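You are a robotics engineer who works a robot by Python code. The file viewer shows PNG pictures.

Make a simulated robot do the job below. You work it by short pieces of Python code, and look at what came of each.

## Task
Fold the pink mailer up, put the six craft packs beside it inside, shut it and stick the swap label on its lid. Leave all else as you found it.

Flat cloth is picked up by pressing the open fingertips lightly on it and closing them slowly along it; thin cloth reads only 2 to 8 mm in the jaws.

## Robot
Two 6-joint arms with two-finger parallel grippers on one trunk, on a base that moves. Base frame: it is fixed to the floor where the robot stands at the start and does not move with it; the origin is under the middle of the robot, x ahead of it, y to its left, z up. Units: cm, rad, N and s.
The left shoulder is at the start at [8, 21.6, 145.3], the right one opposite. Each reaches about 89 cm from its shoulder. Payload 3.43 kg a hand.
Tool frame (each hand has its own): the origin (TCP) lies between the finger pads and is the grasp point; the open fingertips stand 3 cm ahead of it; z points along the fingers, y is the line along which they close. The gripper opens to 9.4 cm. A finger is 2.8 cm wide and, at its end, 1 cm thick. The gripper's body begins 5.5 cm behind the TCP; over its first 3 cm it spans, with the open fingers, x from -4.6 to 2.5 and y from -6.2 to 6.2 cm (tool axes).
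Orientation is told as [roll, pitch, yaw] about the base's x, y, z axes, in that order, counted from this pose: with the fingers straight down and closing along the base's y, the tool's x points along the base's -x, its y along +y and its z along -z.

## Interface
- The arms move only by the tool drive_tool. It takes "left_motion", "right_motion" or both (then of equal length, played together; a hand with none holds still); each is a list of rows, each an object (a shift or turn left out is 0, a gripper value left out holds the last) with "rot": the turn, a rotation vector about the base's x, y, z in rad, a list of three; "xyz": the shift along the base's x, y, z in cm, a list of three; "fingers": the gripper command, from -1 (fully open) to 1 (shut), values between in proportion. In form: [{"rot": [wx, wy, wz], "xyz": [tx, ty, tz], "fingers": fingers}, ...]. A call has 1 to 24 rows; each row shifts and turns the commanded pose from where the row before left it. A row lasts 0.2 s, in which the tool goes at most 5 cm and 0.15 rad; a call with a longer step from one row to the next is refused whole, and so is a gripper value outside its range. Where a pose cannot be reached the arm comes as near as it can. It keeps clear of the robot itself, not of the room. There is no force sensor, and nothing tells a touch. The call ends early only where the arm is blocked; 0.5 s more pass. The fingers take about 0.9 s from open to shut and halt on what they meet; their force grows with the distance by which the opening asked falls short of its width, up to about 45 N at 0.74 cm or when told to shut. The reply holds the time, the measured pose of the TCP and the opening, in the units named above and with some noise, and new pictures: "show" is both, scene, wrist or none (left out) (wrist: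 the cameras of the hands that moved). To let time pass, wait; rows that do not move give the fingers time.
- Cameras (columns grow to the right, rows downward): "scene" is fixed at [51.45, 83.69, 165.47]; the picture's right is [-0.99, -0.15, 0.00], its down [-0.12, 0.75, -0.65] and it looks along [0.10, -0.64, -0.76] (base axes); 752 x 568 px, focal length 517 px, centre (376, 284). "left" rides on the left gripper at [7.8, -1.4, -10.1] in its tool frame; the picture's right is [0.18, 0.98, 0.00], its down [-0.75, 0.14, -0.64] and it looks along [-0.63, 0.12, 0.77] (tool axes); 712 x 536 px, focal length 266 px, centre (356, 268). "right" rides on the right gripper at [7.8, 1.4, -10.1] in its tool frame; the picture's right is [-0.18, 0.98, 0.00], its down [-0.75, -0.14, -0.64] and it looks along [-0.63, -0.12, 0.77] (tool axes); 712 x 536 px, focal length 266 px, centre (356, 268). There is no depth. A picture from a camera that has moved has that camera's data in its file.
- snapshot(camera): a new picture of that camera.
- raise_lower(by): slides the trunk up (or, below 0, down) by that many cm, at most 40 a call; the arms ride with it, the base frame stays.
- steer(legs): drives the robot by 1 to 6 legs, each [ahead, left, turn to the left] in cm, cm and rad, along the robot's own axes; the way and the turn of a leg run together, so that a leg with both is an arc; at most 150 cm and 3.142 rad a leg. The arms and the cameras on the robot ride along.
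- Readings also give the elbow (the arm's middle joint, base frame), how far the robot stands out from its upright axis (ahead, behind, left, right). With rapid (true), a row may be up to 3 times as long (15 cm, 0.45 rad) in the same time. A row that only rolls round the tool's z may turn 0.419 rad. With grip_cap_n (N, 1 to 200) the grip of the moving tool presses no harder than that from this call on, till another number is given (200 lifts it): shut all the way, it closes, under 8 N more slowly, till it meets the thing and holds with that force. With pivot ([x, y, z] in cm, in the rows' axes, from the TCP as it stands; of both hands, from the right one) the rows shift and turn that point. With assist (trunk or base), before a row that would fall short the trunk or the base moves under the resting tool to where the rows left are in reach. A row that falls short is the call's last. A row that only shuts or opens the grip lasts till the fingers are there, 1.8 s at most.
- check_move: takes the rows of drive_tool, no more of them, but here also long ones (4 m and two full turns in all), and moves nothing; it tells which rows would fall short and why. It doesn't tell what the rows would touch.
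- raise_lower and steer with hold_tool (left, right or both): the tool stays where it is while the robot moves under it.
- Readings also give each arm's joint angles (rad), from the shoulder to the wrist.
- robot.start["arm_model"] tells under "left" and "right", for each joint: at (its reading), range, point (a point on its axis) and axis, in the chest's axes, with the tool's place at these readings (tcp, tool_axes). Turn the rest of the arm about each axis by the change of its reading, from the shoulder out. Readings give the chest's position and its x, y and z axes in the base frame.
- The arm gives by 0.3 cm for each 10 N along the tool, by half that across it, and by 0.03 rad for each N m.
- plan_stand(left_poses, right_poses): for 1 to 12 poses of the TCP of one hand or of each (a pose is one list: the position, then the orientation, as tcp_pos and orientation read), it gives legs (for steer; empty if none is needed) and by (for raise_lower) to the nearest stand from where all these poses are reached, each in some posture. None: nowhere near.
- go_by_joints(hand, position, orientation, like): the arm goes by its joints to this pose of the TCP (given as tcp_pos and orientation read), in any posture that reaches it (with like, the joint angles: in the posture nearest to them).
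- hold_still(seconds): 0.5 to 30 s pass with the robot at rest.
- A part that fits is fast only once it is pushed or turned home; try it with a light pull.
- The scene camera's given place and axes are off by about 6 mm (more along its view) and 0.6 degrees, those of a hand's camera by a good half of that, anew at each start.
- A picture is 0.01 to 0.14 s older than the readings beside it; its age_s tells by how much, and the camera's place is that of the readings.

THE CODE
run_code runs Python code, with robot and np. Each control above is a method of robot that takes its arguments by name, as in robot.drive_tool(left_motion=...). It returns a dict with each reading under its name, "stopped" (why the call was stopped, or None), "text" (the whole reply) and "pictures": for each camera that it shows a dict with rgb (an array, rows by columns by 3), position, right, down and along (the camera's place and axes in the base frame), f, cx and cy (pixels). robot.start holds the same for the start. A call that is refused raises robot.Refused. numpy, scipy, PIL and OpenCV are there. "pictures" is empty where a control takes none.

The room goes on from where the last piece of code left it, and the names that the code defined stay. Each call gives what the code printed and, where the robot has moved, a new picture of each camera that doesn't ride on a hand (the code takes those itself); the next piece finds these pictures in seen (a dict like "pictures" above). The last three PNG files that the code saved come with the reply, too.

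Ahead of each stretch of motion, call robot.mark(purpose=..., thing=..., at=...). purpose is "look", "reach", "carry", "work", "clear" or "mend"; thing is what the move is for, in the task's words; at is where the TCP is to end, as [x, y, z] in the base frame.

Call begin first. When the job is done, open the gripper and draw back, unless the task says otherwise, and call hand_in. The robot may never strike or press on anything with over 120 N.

Request:
begin()

```text
The code runs in /workdir/runs/start0.
time: 0.0
left_tcp_pos: [43.18, 58.86, 99.39]
left_orientation: [-0.001, 0.0, 0.0]
left_finger_gap: 9.41
left_joint angles: [0.813, 0.475, 0.0, 1.377, 0.0, -1.852, -0.813]
left_elbow: [21.44, 35.96, 115.0]
right_tcp_pos: [47.63, -54.18, 99.41]
right_orientation: [0.0, -0.001, 0.0]
right_finger_gap: 9.38
right_joint angles: [0.688, 0.475, 0.0, 1.377, 0.0, -1.852, -0.688]
right_elbow: [23.56, -34.21, 114.63]
trunk travel left (down, up): [-78.4, 5.6]
robot x, y, heading: [-0.35, -0.36, 0.001]
stands out: [53.1, 33.2, 65.1, 60.4]
chest position: [0.04, -0.04, 145.23]
chest axes: [[1.0, 0.0, -0.0002], [0.0, 1.0, 0.0], [0.0002, 0.0, 1.0]]
at 0 s; pictures: scene
```

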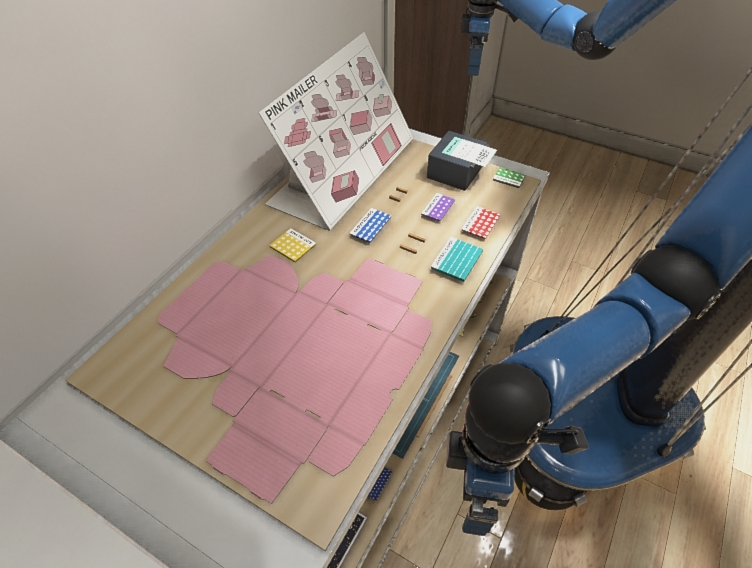

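```python
from PIL import Image
import json
print(robot.start.keys())
print(robot.start['text'])
print(robot.start['arm_model'])
pics={}
for c in ['scene','left','right']:
    r=robot.snapshot(camera=c)
    p=r['pictures'][c]; pics[c]=p
    print(c,{k:v for k,v in p.items() if k!='rgb'})
im=Image.fromarray(pics['scene']['rgb'])
im.crop((240,20,440,240)).resize((1200,1320),Image.LANCZOS).save('card.png')
Image.fromarray(pics['left']['rgb']).save('l.png')
Image.fromarray(pics['right']['rgb']).save('r.png')
```

```text
dict_keys(['stopped', 'text', 'time', 'left_tcp_pos', 'left_orientation', 'left_finger_gap', 'left_joint angles', 'left_elbow', 'right_tcp_pos', 'right_orientation', 'right_finger_gap', 'right_joint angles', 'right_elbow', 'trunk travel left (down, up)', 'robot x, y, heading', 'stands out', 'chest position', 'chest axes', 'pictures', 'arm_model'])
time: 0.0
left_tcp_pos: [43.18, 58.86, 99.39]
left_orientation: [-0.001, 0.0, 0.0]
left_finger_gap: 9.41
left_joint angles: [0.813, 0.475, 0.0, 1.377, 0.0, -1.852, -0.813]
left_elbow: [21.44, 35.96, 115.0]
right_tcp_pos: [47.63, -54.18, 99.41]
right_orientation: [0.0, -0.001, 0.0]
right_finger_gap: 9.38
right_joint angles: [0.688, 0.475, 0.0, 1.377, 0.0, -1.852, -0.688]
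right_elbow: [23.56, -34.21, 114.63]
trunk travel left (down, up): [-78.4, 5.6]
robot x, y, heading: [-0.35, -0.36, 0.001]
stands out: [53.1, 33.2, 65.1, 60.4]
chest position: [0.04, -0.04, 145.23]
chest axes: [[1.0, 0.0, -0.0002], [0.0, 1.0, 0.0], [0.0002, 0.0, 1.0]]
{'left': {'at': [0.8128, 0.47438, 0.0, 1.37689, 0.0, -1.85145, -0.8128], 'range': [[-1.8675, 1.8675], [-1.15192, 2.16421], [0.0, 0.0], [0.03491, 2.56563], [-2.86234, 2.86234], [-2.00713, 2.00713], [-3.00197, 3.00197]], 'point': [[7.97, 21.56, 10.21], [7.97, 21.56, 0.02], [11.38, 25.17, -9.65], [21.62, 35.98, -30.52], [29.04, 43.81, -31.26], [43.3, 58.88, -25.28], [43.3, 58.88, -32.28]], 'axis': [[-0.0002, 0.0, 1.0], [0.7262, -0.6875, 0.0002], [0.0, 0.0, 0.0], [0.7262, -0.6875, 0.0002], [-0.6605, -0.6978, -0.2771], [0.7262, -0.6875, 0.0001], [-0.0002, 0.0, 1.0]], 'slides': [False, False, False, False, False, False, False], 'tcp': [43.31, 58.88, -45.78], 'tool_axes': [[-1.0, 0.0, -0.0002], [0.0, 1.0, 0.0], [0.0002, 0.0, -1.0]]}, 'right': {'at': [0.68714, 0.47438, 0.0, 1.37689, 0.0, -1.85127, -0.68714], 'range': [[-1.8675, 1.8675], [-1.15192, 2.16421], [0.0, 0.0], [0.03491, 2.56563], [-2.86234, 2.86234], [-2.00713, 2.00713], [-3.00197, 3.00197]], 'point': [[7.97, -21.56, 10.21], [7.97, -21.56, 0.02], [11.81, -24.71, -9.65], [23.32, -34.15, -30.53], [31.66, -41.0, -31.27], [47.7, -54.16, -25.29], [47.7, -54.16, -32.29]], 'axis': [[0.0002, 0.0, -1.0], [-0.6343, -0.7731, -0.0001], [0.0, 0.0, 0.0], [-0.6343, -0.7731, -0.0001], [0.7428, -0.6096, 0.2769], [-0.6344, -0.773, -0.0001], [0.0002, -0.0001, -1.0]], 'slides': [False, False, False, False, False, False, False], 'tcp': [47.7, -54.16, -45.79], 'tool_axes': [[-1.0, 0.0001, -0.0002], [0.0001, 1.0, -0.0001], [0.0002, -0.0001, -1.0]]}}
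scene {'position': array([ 51.45,  83.69, 165.47]), 'right': array([-0.9883, -0.1526,  0.    ]), 'down': array([-0.1162,  0.7524, -0.6484]), 'along': array([ 0.0989, -0.6408, -0.7613]), 'f': 516.8, 'cx': 376.0, 'cy': 284.0, 'age_s': 0.088}
left {'position': array([ 35.55,  57.42, 109.36]), 'right': array([-1.845e-01,  9.828e-01,  7.000e-04]), 'down': array([0.7531, 0.1409, 0.6427]), 'along': array([ 0.6315,  0.1191, -0.7662]), 'f': 265.8, 'cx': 356.0, 'cy': 268.0, 'age_s': 0.016}
right {'position': array([ 40.  , -52.75, 109.28]), 'right': array([ 0.1837,  0.983 , -0.    ]), 'down': array([ 0.7537, -0.1408,  0.6419]), 'along': array([ 0.631 , -0.1179, -0.7667]), 'f': 265.8, 'cx': 356.0, 'cy': 268.0, 'age_s': 0.046}
at 0 s; pictures: card.png, l.png, r.png
```

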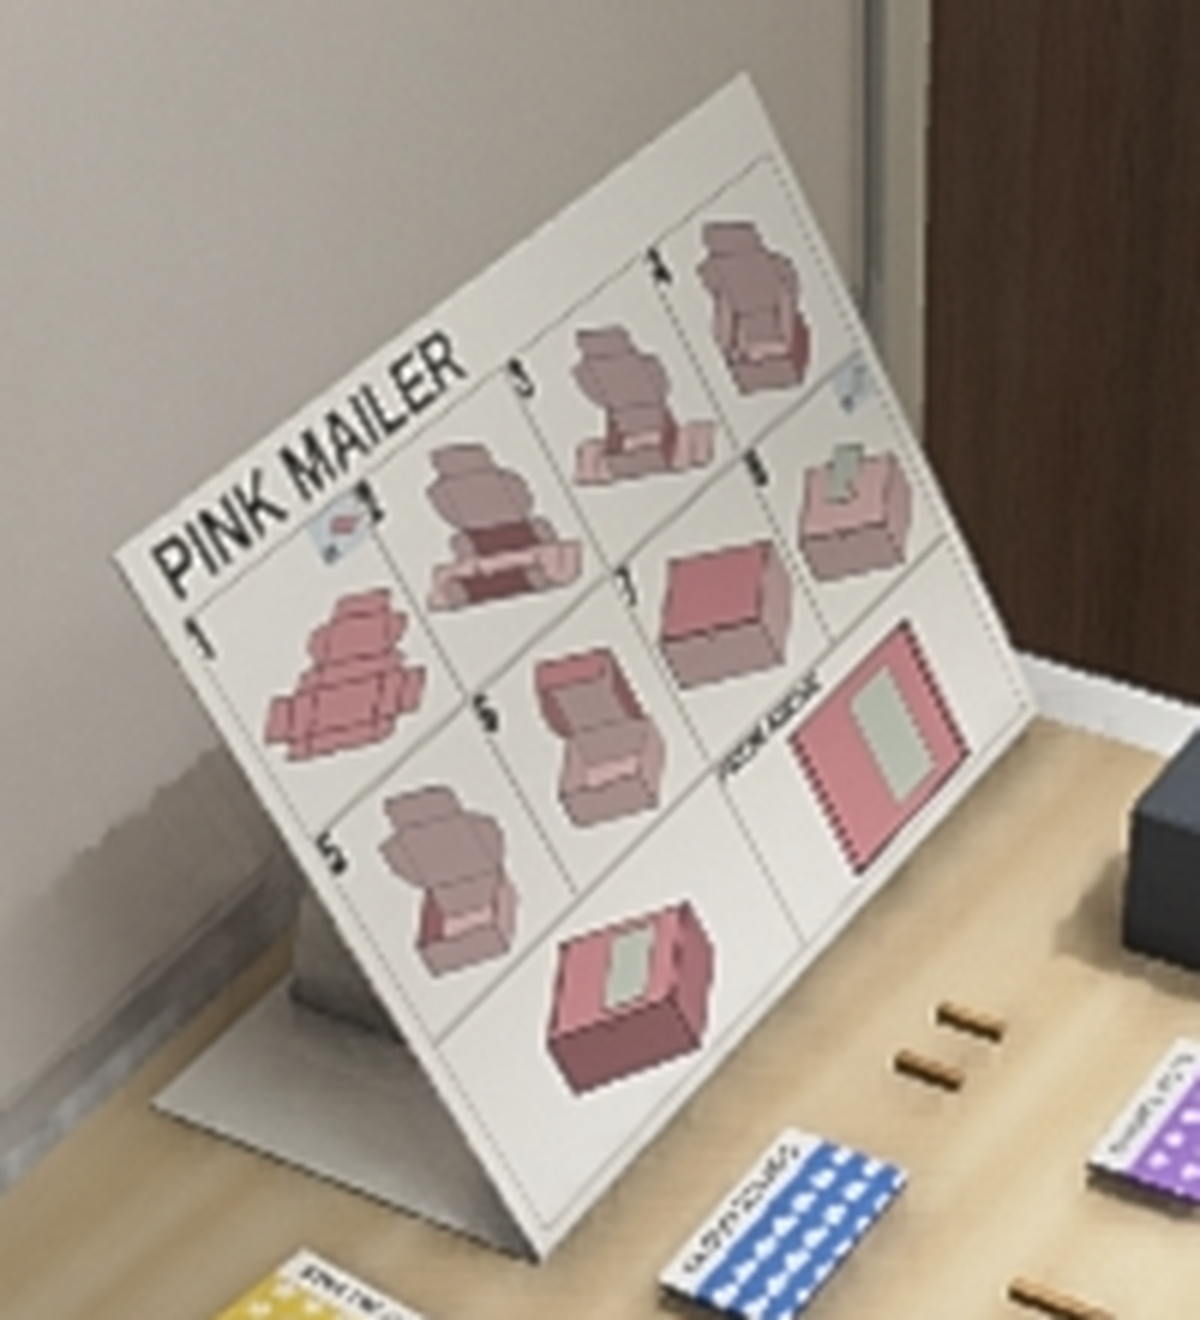

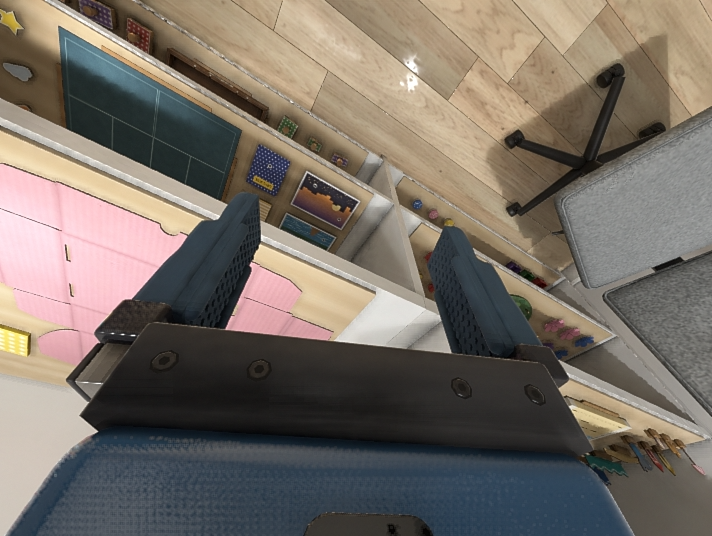

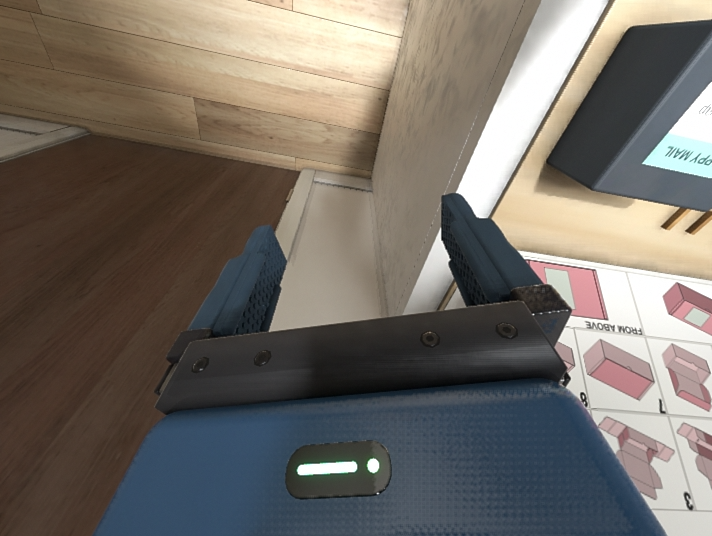

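```python
import cv2
def snap(c,n=1):
    acc=None
    for i in range(n):
        p=robot.snapshot(camera=c)['pictures'][c]
        acc=p['rgb'].astype(float) if acc is None else acc+p['rgb']
    p=dict(p); p['rgb']=(acc/n+.5).astype(np.uint8); return p
def ray(p,u,v):
    d=np.array(p['along'])+np.array(p['right'])*(u-p['cx'])/p['f']+np.array(p['down'])*(v-p['cy'])/p['f']
    return d/np.linalg.norm(d)
def onz(p,u,v,z):
    d=ray(p,u,v);o=np.array(p['position']);return o+d*(z-o[2])/d[2]
def proj(p,X):
    X=np.array(X,float)-np.array(p['position']);w=X@np.array(p['along'])
    return np.stack([p['cx']+p['f']*(X@np.array(p['right']))/w,p['cy']+p['f']*(X@np.array(p['down']))/w],-1)
def tri(*obs):
    A=np.zeros((3,3));b=np.zeros(3)
    for p,u,v in obs:
        d=ray(p,u,v);M=np.eye(3)-np.outer(d,d);A+=M;b+=M@np.array(p['position'])
    X=np.linalg.solve(A,b)
    return X,[np.round(proj(p,X)-[u,v],1) for p,u,v in obs]
def crop(p,box,s,name,grid=0):
    from PIL import ImageDraw
    im=Image.fromarray(p['rgb']).crop(box).resize((int((box[2]-box[0])*s),int((box[3]-box[1])*s)),Image.BICUBIC)
    if grid:
        d=ImageDraw.Draw(im)
        for x in range((box[0]//grid+1)*grid,box[2],grid):
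            d.line([((x-box[0])*s,0),((x-box[0])*s,8)],fill=(255,0,0)); d.text(((x-box[0])*s+2,8),str(x),fill=(255,0,0))
        for y in range((box[1]//grid+1)*grid,box[3],grid):
            d.line([(0,(y-box[1])*s),(8,(y-box[1])*s)],fill=(255,0,0)); d.text((10,(y-box[1])*s-5),str(y),fill=(255,0,0))
    im.save(name)
S0=snap('scene',8); L0=snap('left',4); R0=snap('right',4)
src=np.float32([[258.5,112],[364,32],[412.5,138],[330,230]])-0.5
dst=np.float32([[0,0],[1300,0],[1300,1150],[0,1150]])
H=cv2.getPerspectiveTransform(src,dst)
Image.fromarray(cv2.warpPerspective(S0['rgb'],H,(1300,1150),flags=cv2.INTER_CUBIC)).save('card.png')
crop(S0,(140,240,450,520),4,'blank.png',20)
crop(S0,(250,110,570,300),4,'packs.png',20)
```

```text
at 0 s; pictures: card.png, blank.png, packs.png
```

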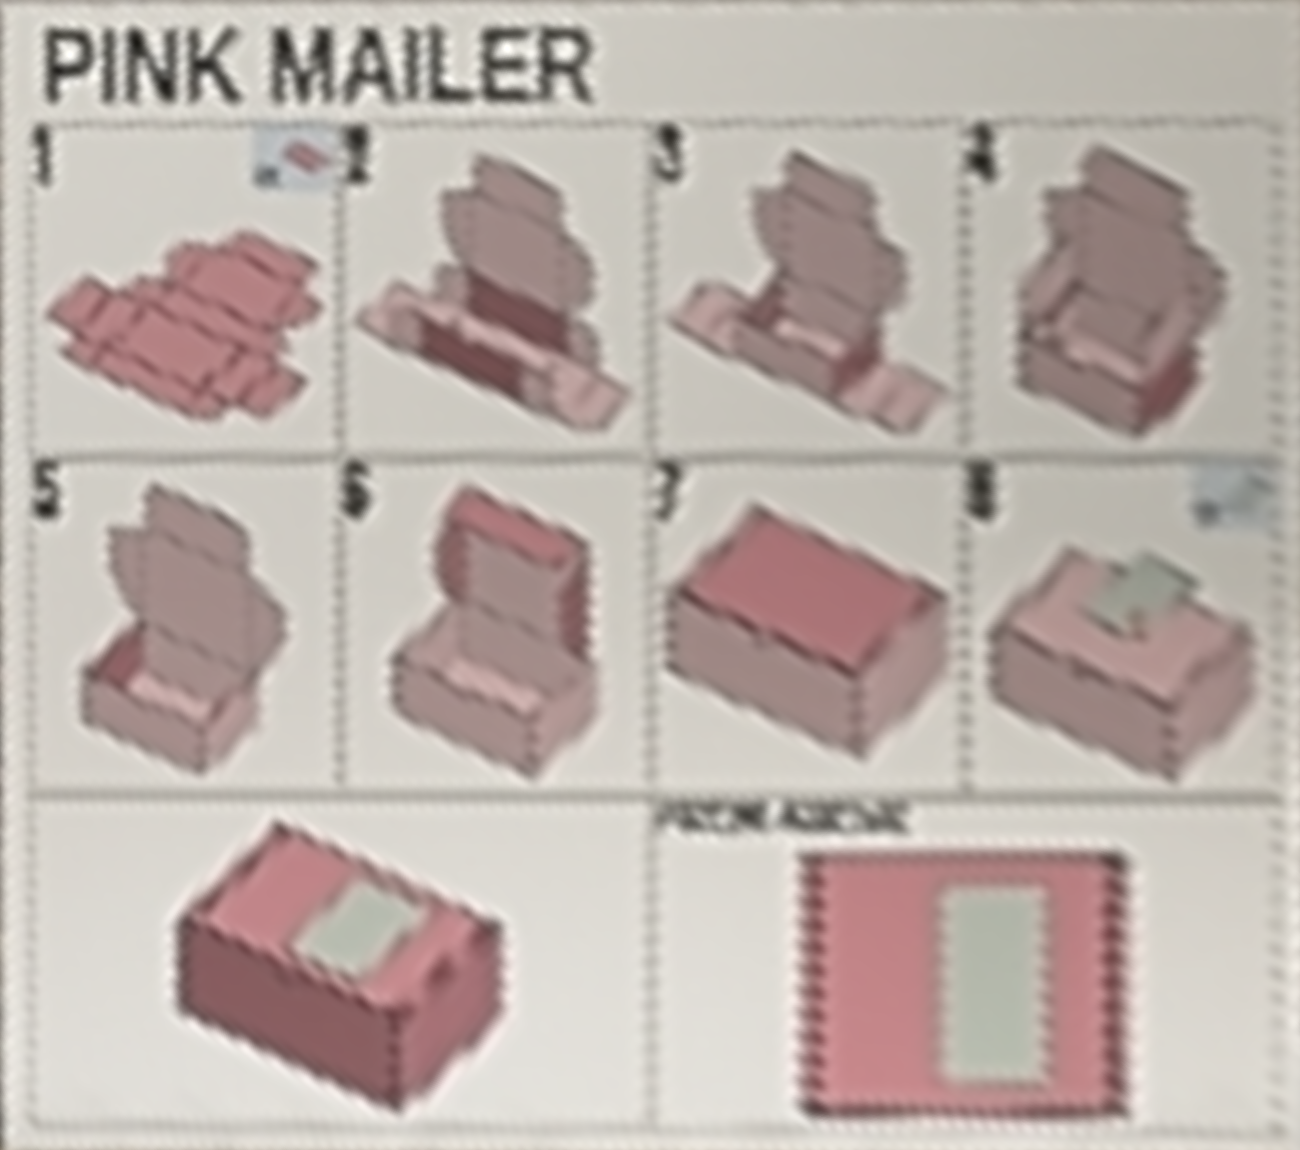

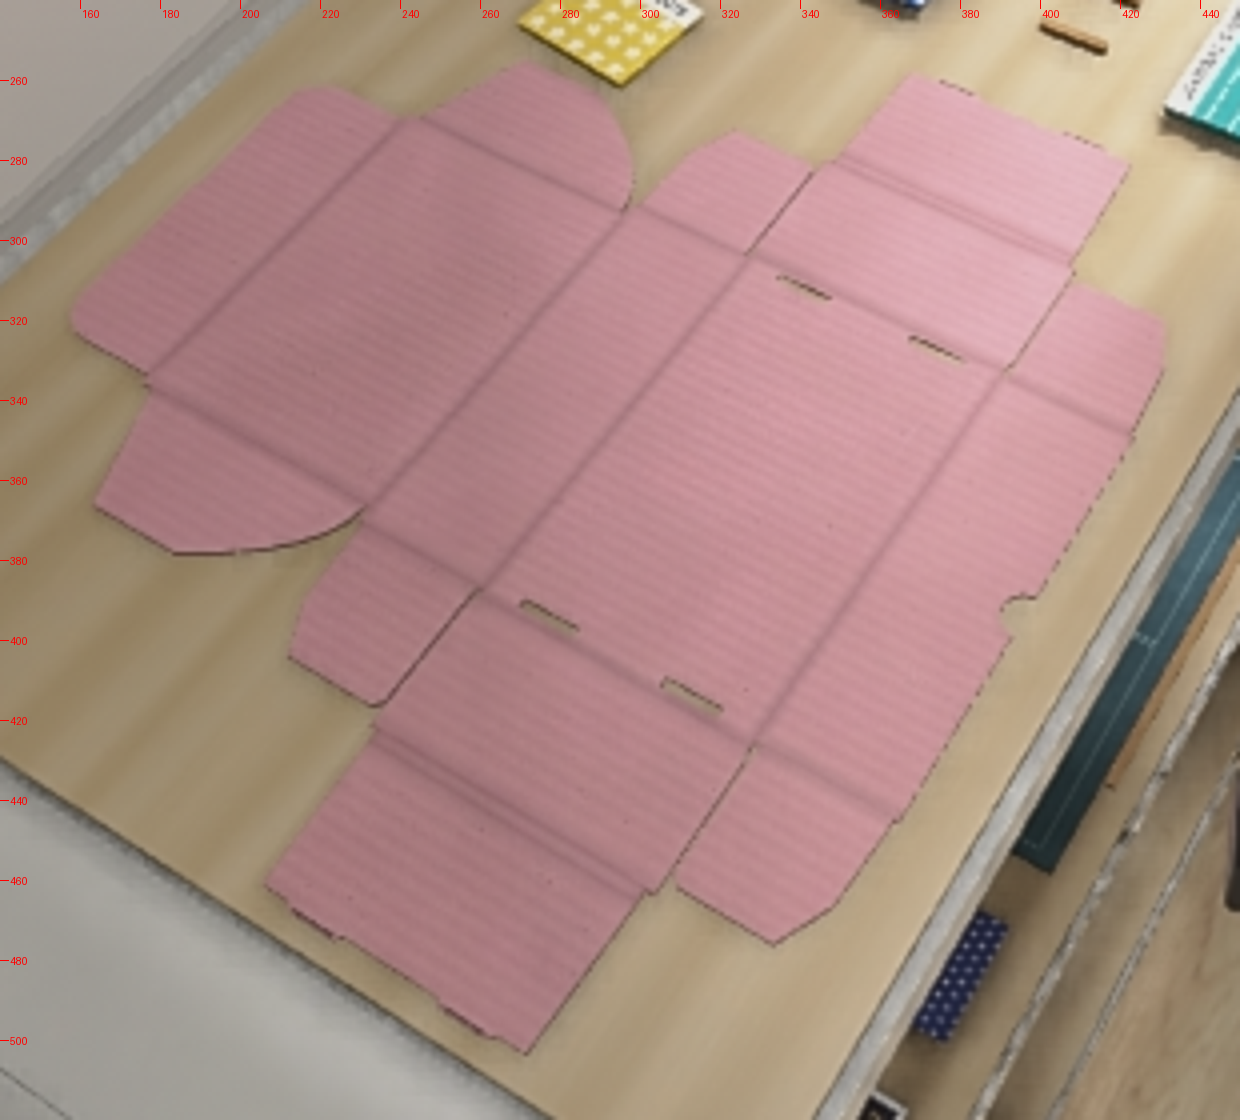

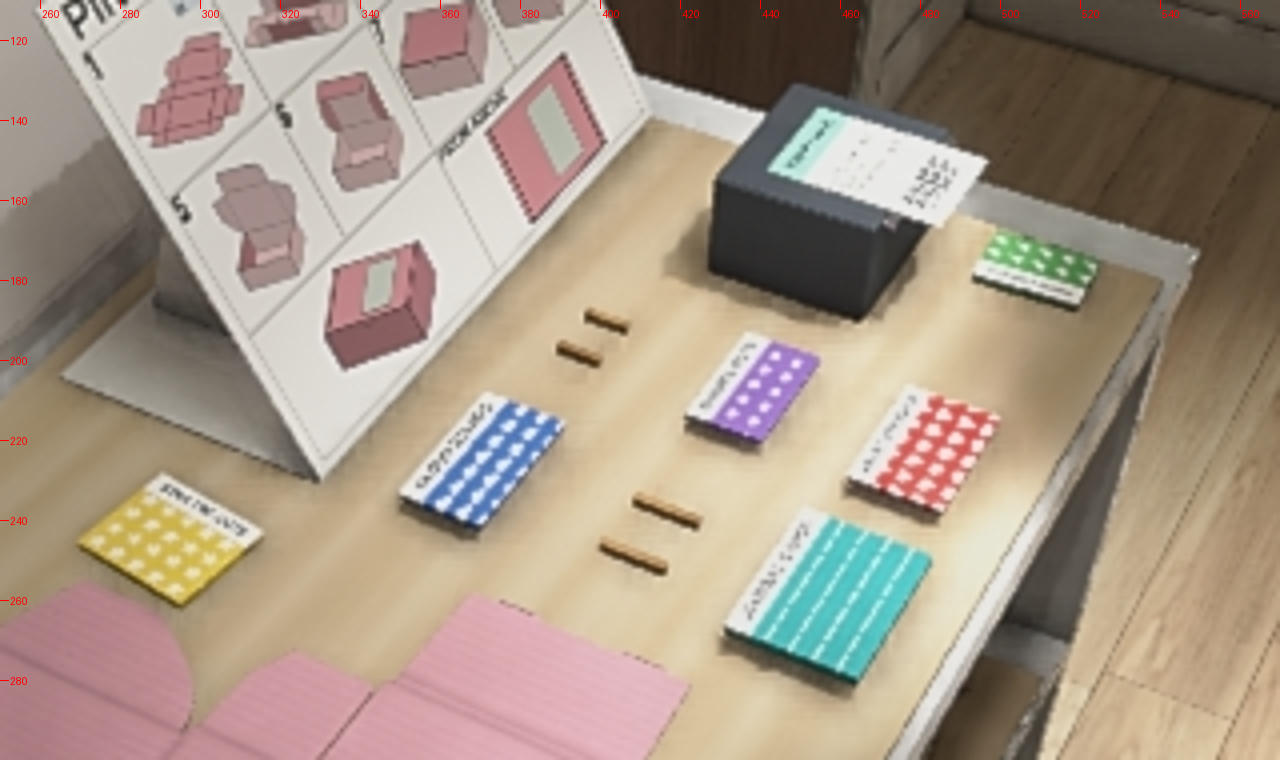

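```python
crop(L0,(0,130,400,400),3.5,'l.png',20)
crop(R0,(480,0,712,536),3,'r.png',20)
```

```text
at 0 s; pictures: l.png, r.png
```

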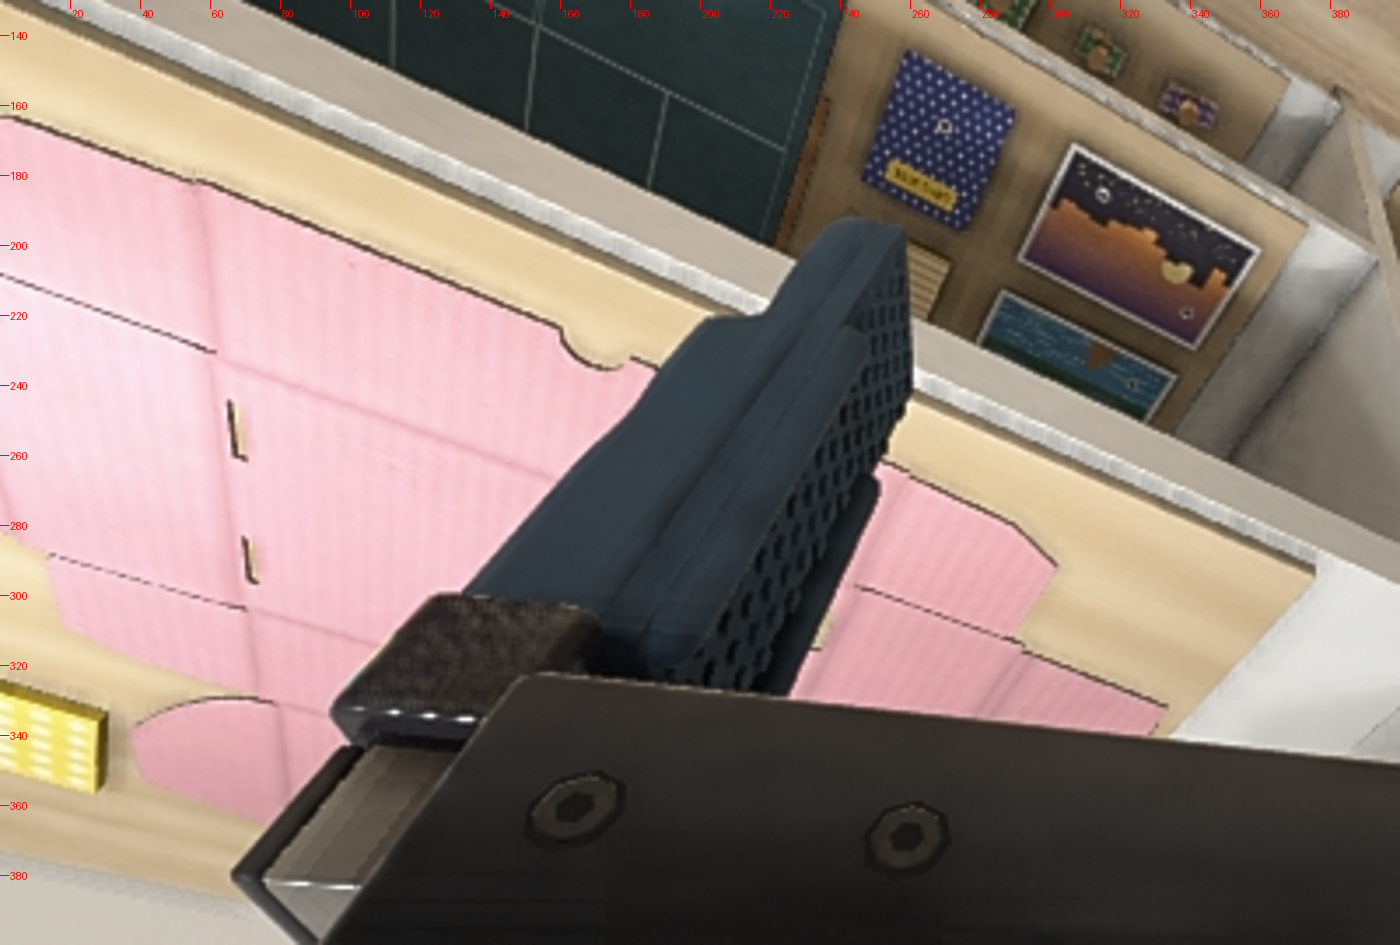

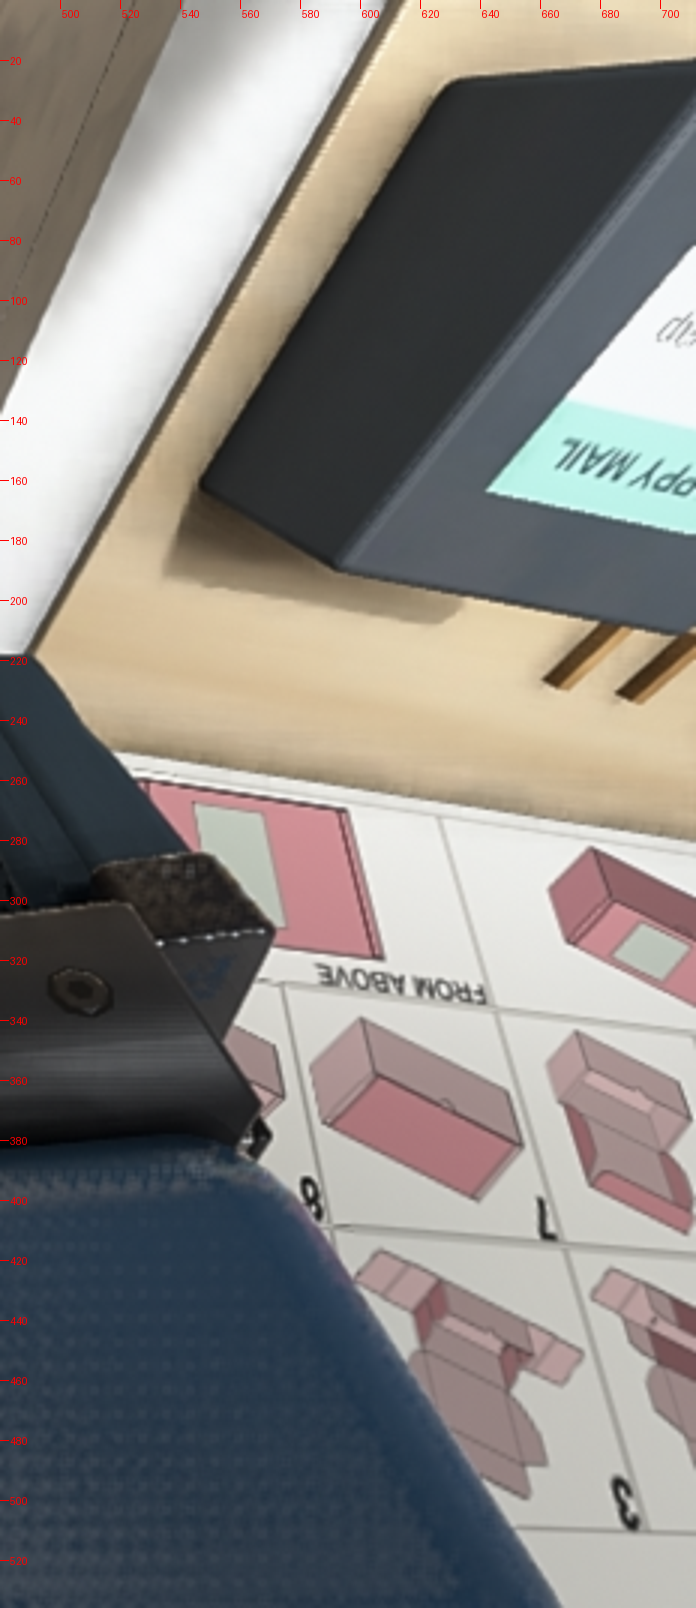

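```python
np.set_printoptions(precision=2,suppress=True,linewidth=160)
sb=lambda x,y:(140+x/4,240+y/4)
lb=lambda x,y:(0+x/3.5,130+y/3.5)
pairs={'notchR':((1038,598),(560,327)),'notchL':((1012,636),(630,357)),'FR':((1007,372),(217,353)),'BR':((748,255),(247,609)),
'earFLtip':((774,944),(1057,566)),'earFL2':((833,906),(1015,524)),'innerLfront':((527,1053),(1167,706)),'FLcorner':((752,748),(857,587)),'frontRtop':((1133,436),(197,182)),
'lidR':((626,210),(276,703))}
for k,(a,b) in pairs.items():
    print(k,*tri((S0,*sb(*a)),(L0,*lb(*b))))
print('board corner',*tri((S0,327,549),(L0,*lb(1314,574))))
sp=lambda x,y:(250+x/4,110+y/4)
rb=lambda x,y:(480+x/3,y/3)
print('label far right',*tri((S0,*sp(818,107)),(R0,*rb(486,491))))
print('printer top',*tri((S0,*sp(797,85)),(R0,*rb(338,570))))
print('stick',*tri((S0,*sp(588,313)),(R0,*rb(555,686))))
print('stick',*tri((S0,*sp(560,345)),(R0,*rb(630,700))))
```

```text
notchR [54.25 38.83 83.9 ] [array([-0.4,  1.2]), array([-2.5, -0.2])]
notchL [55.13 40.71 83.76] [array([-0.2,  0.9]), array([-1.7, -0. ])]
FR [57.39 27.2  83.73] [array([-1.4,  2.2]), array([-6.6, -1. ])]
BR [71.21 21.81 83.42] [array([-1.1,  1.8]), array([-4.3, -0. ])]
earFLtip [62.73 54.97 83.15] [array([-0. , -0.5]), array([ 0.5, -0.2])]
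earFL2 [60.66 53.23 83.27] [array([ 0., -0.]), array([ 0.1, -0. ])]
innerLfront [71.31 60.47 82.88] [array([-0. , -0.3]), array([ 0.3, -0.1])]
FLcorner [65.31 47.09 83.27] [array([ 0. , -0.2]), array([ 0.3, -0.1])]
frontRtop [51.05 29.89 83.89] [array([-1.2,  1.7]), array([-6. , -1.6])]
lidR [78.02 19.93 83.41] [array([-1.1,  2. ]), array([-4.2,  0.2])]
board corner [61.61 65.32 82.72] [array([-0.4, -1.4]), array([ 1.2, -0.6])]
label far right [ 49.74 -33.11  89.12] [array([-2.6, -1.3]), array([  4.7, -11. ])]
printer top [ 51.28 -35.8   88.95] [array([-2.7, -1.6]), array([  3.8, -11. ])]
stick [ 62.57 -19.53  81.76] [array([-2.2, -1.6]), array([ 2.3, -5.8])]
stick [ 63.88 -16.18  81.74] [array([-2.2, -1.6]), array([ 2.3, -5.6])]
at 0 s; pictures: none, as the robot has not moved
```

```python
from PIL import ImageDraw
def topview(p,z,x0,x1,y0,y1,s,name=None,grid=5):
    # up = +x, left=+y
    W=int((y1-y0)*s);Hh=int((x1-x0)*s)
    yy=y1-(np.arange(W)+.5)/s; xx=x1-(np.arange(Hh)+.5)/s
    X=np.stack(np.broadcast_arrays(xx[:,None],yy[None,:],np.full((1,1),z)),-1)
    uv=proj(p,X).astype(np.float32)-0.5
    im=cv2.remap(p['rgb'],uv[...,0],uv[...,1],cv2.INTER_CUBIC)
    im=Image.fromarray(im); d=ImageDraw.Draw(im,'RGBA')
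    if grid:
      for x in np.arange(np.ceil(x0/grid)*grid,x1,grid):
        d.line([(0,(x1-x)*s),(W,(x1-x)*s)],fill=(0,0,0,45)); d.text((2,(x1-x)*s),'%g'%x,fill=(255,0,0))
      for y in np.arange(np.ceil(y0/grid)*grid,y1,grid):
        d.line([((y1-y)*s,0),((y1-y)*s,Hh)],fill=(0,0,0,45)); d.text(((y1-y)*s+2,2),'%g'%y,fill=(255,0,0))
    if name: im.save(name)
    return im
topview(S0,83.1,20,115,-50,75,12,'top.png')
for k,a in dict(FR=(1007,372),BR=(748,255),FL=(752,746),BL=(481,590),lidR=(626,210),lidL=(364,511),lidfR=(420,116),lidfL=(146,384),ftR=(1133,436),ftL=(897,822),
   sR_b=(833,162),sR_f=(1073,265),iR_b=(908,72),iR_f=(1130,166),sL_b=(370,727),sL_f=(653,894),iL_b=(265,884),iL_f=(527,1053)).items():
    print(k,onz(S0,*sb(*a),83.2))
```

```text
FR [57.23 26.28 83.2 ]
BR [71.14 21.15 83.2 ]
FL [65.33 47.01 83.2 ]
BL [78.87 41.6  83.2 ]
lidR [77.99 19.22 83.2 ]
lidL [85.38 38.48 83.2 ]
lidfR [90.54 14.55 83.2 ]
lidfL [98.1  33.31 83.2 ]
ftR [50.86 29.02 83.2 ]
ftL [58.71 49.36 83.2 ]
sR_b [68.05 14.38 83.2 ]
sR_f [54.81 19.28 83.2 ]
iR_b [65.22  7.37 83.2 ]
iR_f [52.59 12.27 83.2 ]
sL_b [81.6  48.65 83.2 ]
sL_f [67.93 53.84 83.2 ]
iL_b [83.55 55.83 83.2 ]
iL_f [71.21 60.6  83.2 ]
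at 0 s; pictures: top.png
```

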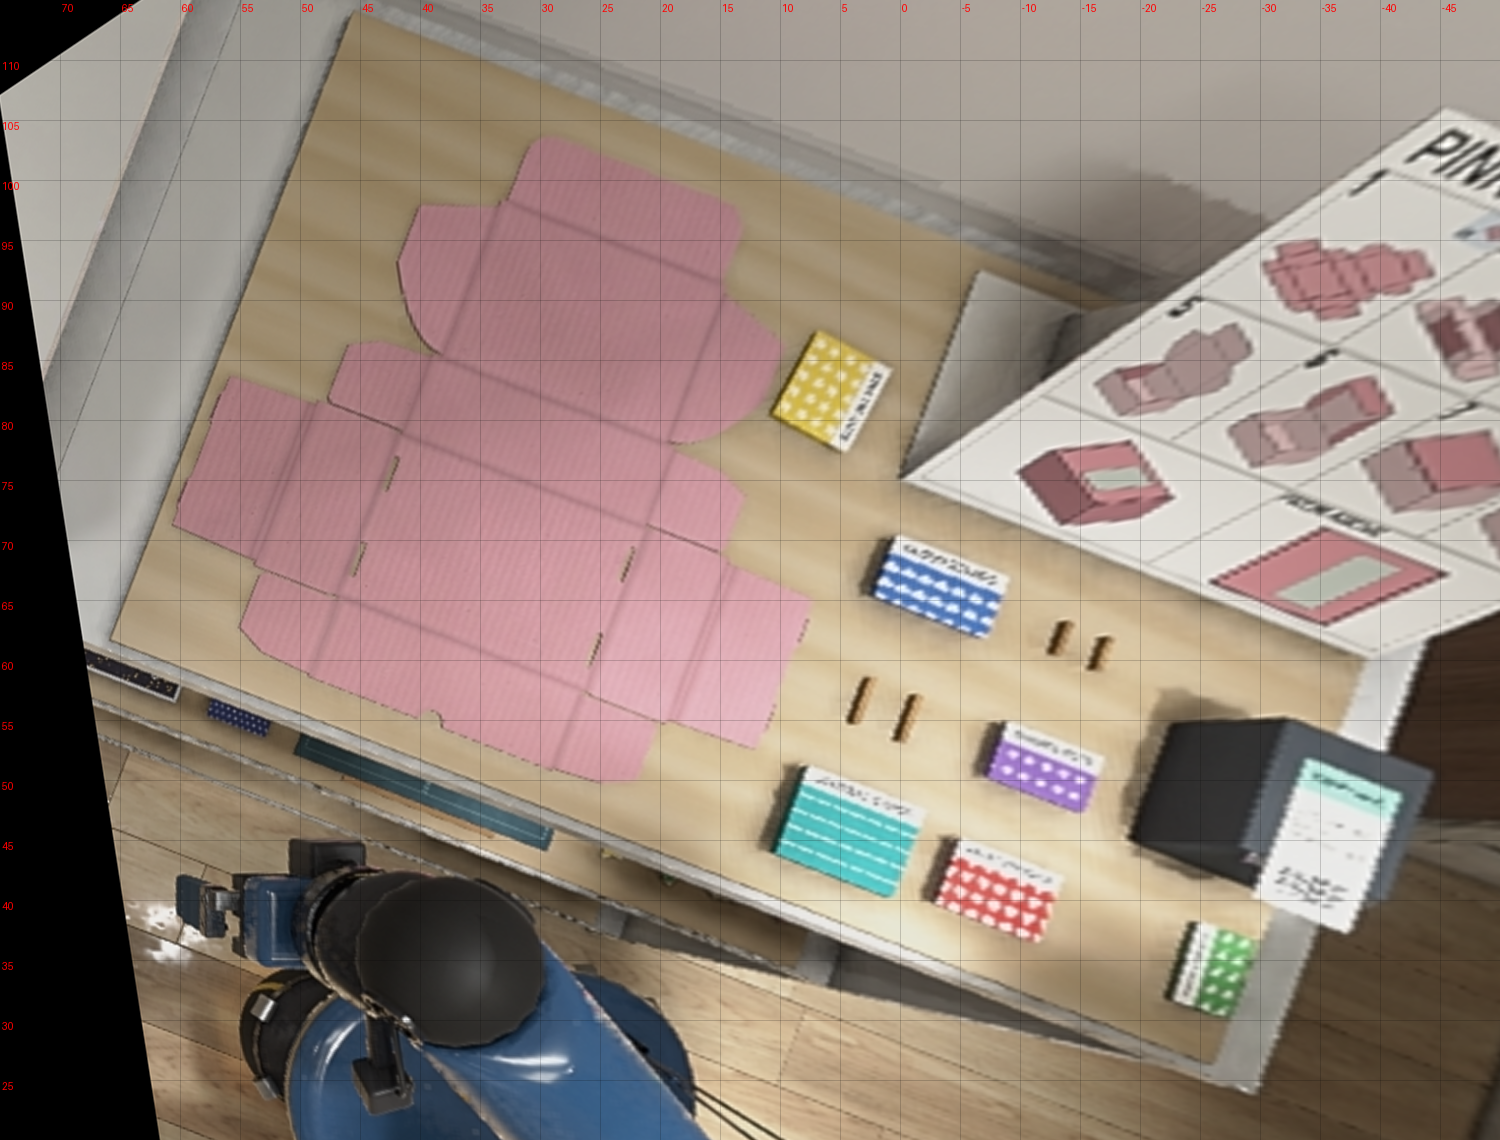

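```python
th=np.radians(-21.0)
U=np.array([np.cos(th),np.sin(th),0]);V=np.array([-np.sin(th),np.cos(th),0]);Z=np.array([0,0,1.])
uv=lambda X:np.array([X@U,X@V,X[2]])
for px in [(515,140),(515,208),(610,75),(655,130),(590,168)]:
    X=onz(L0,*px,4);print('wheel',X,uv(X))
for px in [(556,195),(585,285),(712,105)]:
    X=onz(L0,*px,48);print('seat',X,uv(X))
for px in [(330,100),(385,150),(250,50)]:
    X=onz(L0,*px,0);print('shelf foot?',X,uv(X))
for px in [(327,549),(66,382),(541,180),(412,139),(549,172)]:
    X=onz(S0,*px,83);print('board',X,uv(X))
for px in [(515,440),(545,480),(600,490),(670,470),(706,420),(680,375),(540,325)]:
    for z in (20,30):
        X=onz(S0,*px,z);print('base',X,np.hypot(*X[:2]))
crop(S0,(430,150,752,568),3,'base.png',20)
crop(R0,(400,170,600,340),6,'r.png',20)
```

```text
wheel [ 51.08 120.05   4.  ] [  4.66 130.38   4.  ]
wheel [ 76.17 135.52   4.  ] [ 22.54 153.82   4.  ]
wheel [ 27.71 139.16   4.  ] [-24.   139.85   4.  ]
wheel [ 38.71 167.8    4.  ] [-24.   170.53   4.  ]
wheel [ 54.98 154.82   4.  ] [ -4.16 164.24   4.  ]
seat [ 54.17 110.82  48.  ] [ 10.85 122.87  48.  ]
seat [ 79.65 139.98  48.  ] [ 24.2  159.23  48.  ]
seat [ 31.45 128.82  48.  ] [-16.8  131.53  48.  ]
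shelf foot? [51.74 51.26  0.  ] [29.93 66.39  0.  ]
shelf foot? [64.36 74.45  0.  ] [33.41 92.58  0.  ]
shelf foot? [42.94 24.59  0.  ] [31.28 38.34  0.  ]
board [61.48 65.55 83.  ] [33.9  83.23 83.  ]
board [113.91  45.77  83.  ] [89.94 83.55 83.  ]
board [ 26.19 -26.25  83.  ] [ 33.85 -15.12  83.  ]
board [ 60.37 -39.09  83.  ] [ 70.37 -14.85  83.  ]
board [ 23.98 -29.89  83.  ] [ 33.1  -19.31  83.  ]
base [20.75 14.57 20.  ] 25.352100108055
base [22.86 19.32 30.  ] 29.929917397519247
base [12.69 25.15 20.  ] 28.16734809253281
base [15.36 29.17 30.  ] 32.96549091044007
base [-2.16 25.63 20.  ] 25.716940022003588
base [ 1.53 29.62 30.  ] 29.657277790367168
base [-22.43  16.88  20.  ] 28.070964080496207
base [-17.35  21.47  30.  ] 27.606228031003436
base [-36.39  -0.64  20.  ] 36.398604982682855
base [-30.35   5.16  30.  ] 30.789526001356634
base [-32.12 -15.69  20.  ] 35.74190275420253
base [-26.37  -8.86  30.  ] 27.81798271200607
base [ 11.37 -28.99  20.  ] 31.13750716014902
base [ 14.12 -21.24  30.  ] 25.508747466009023
at 0 s; pictures: base.png, r.png
```

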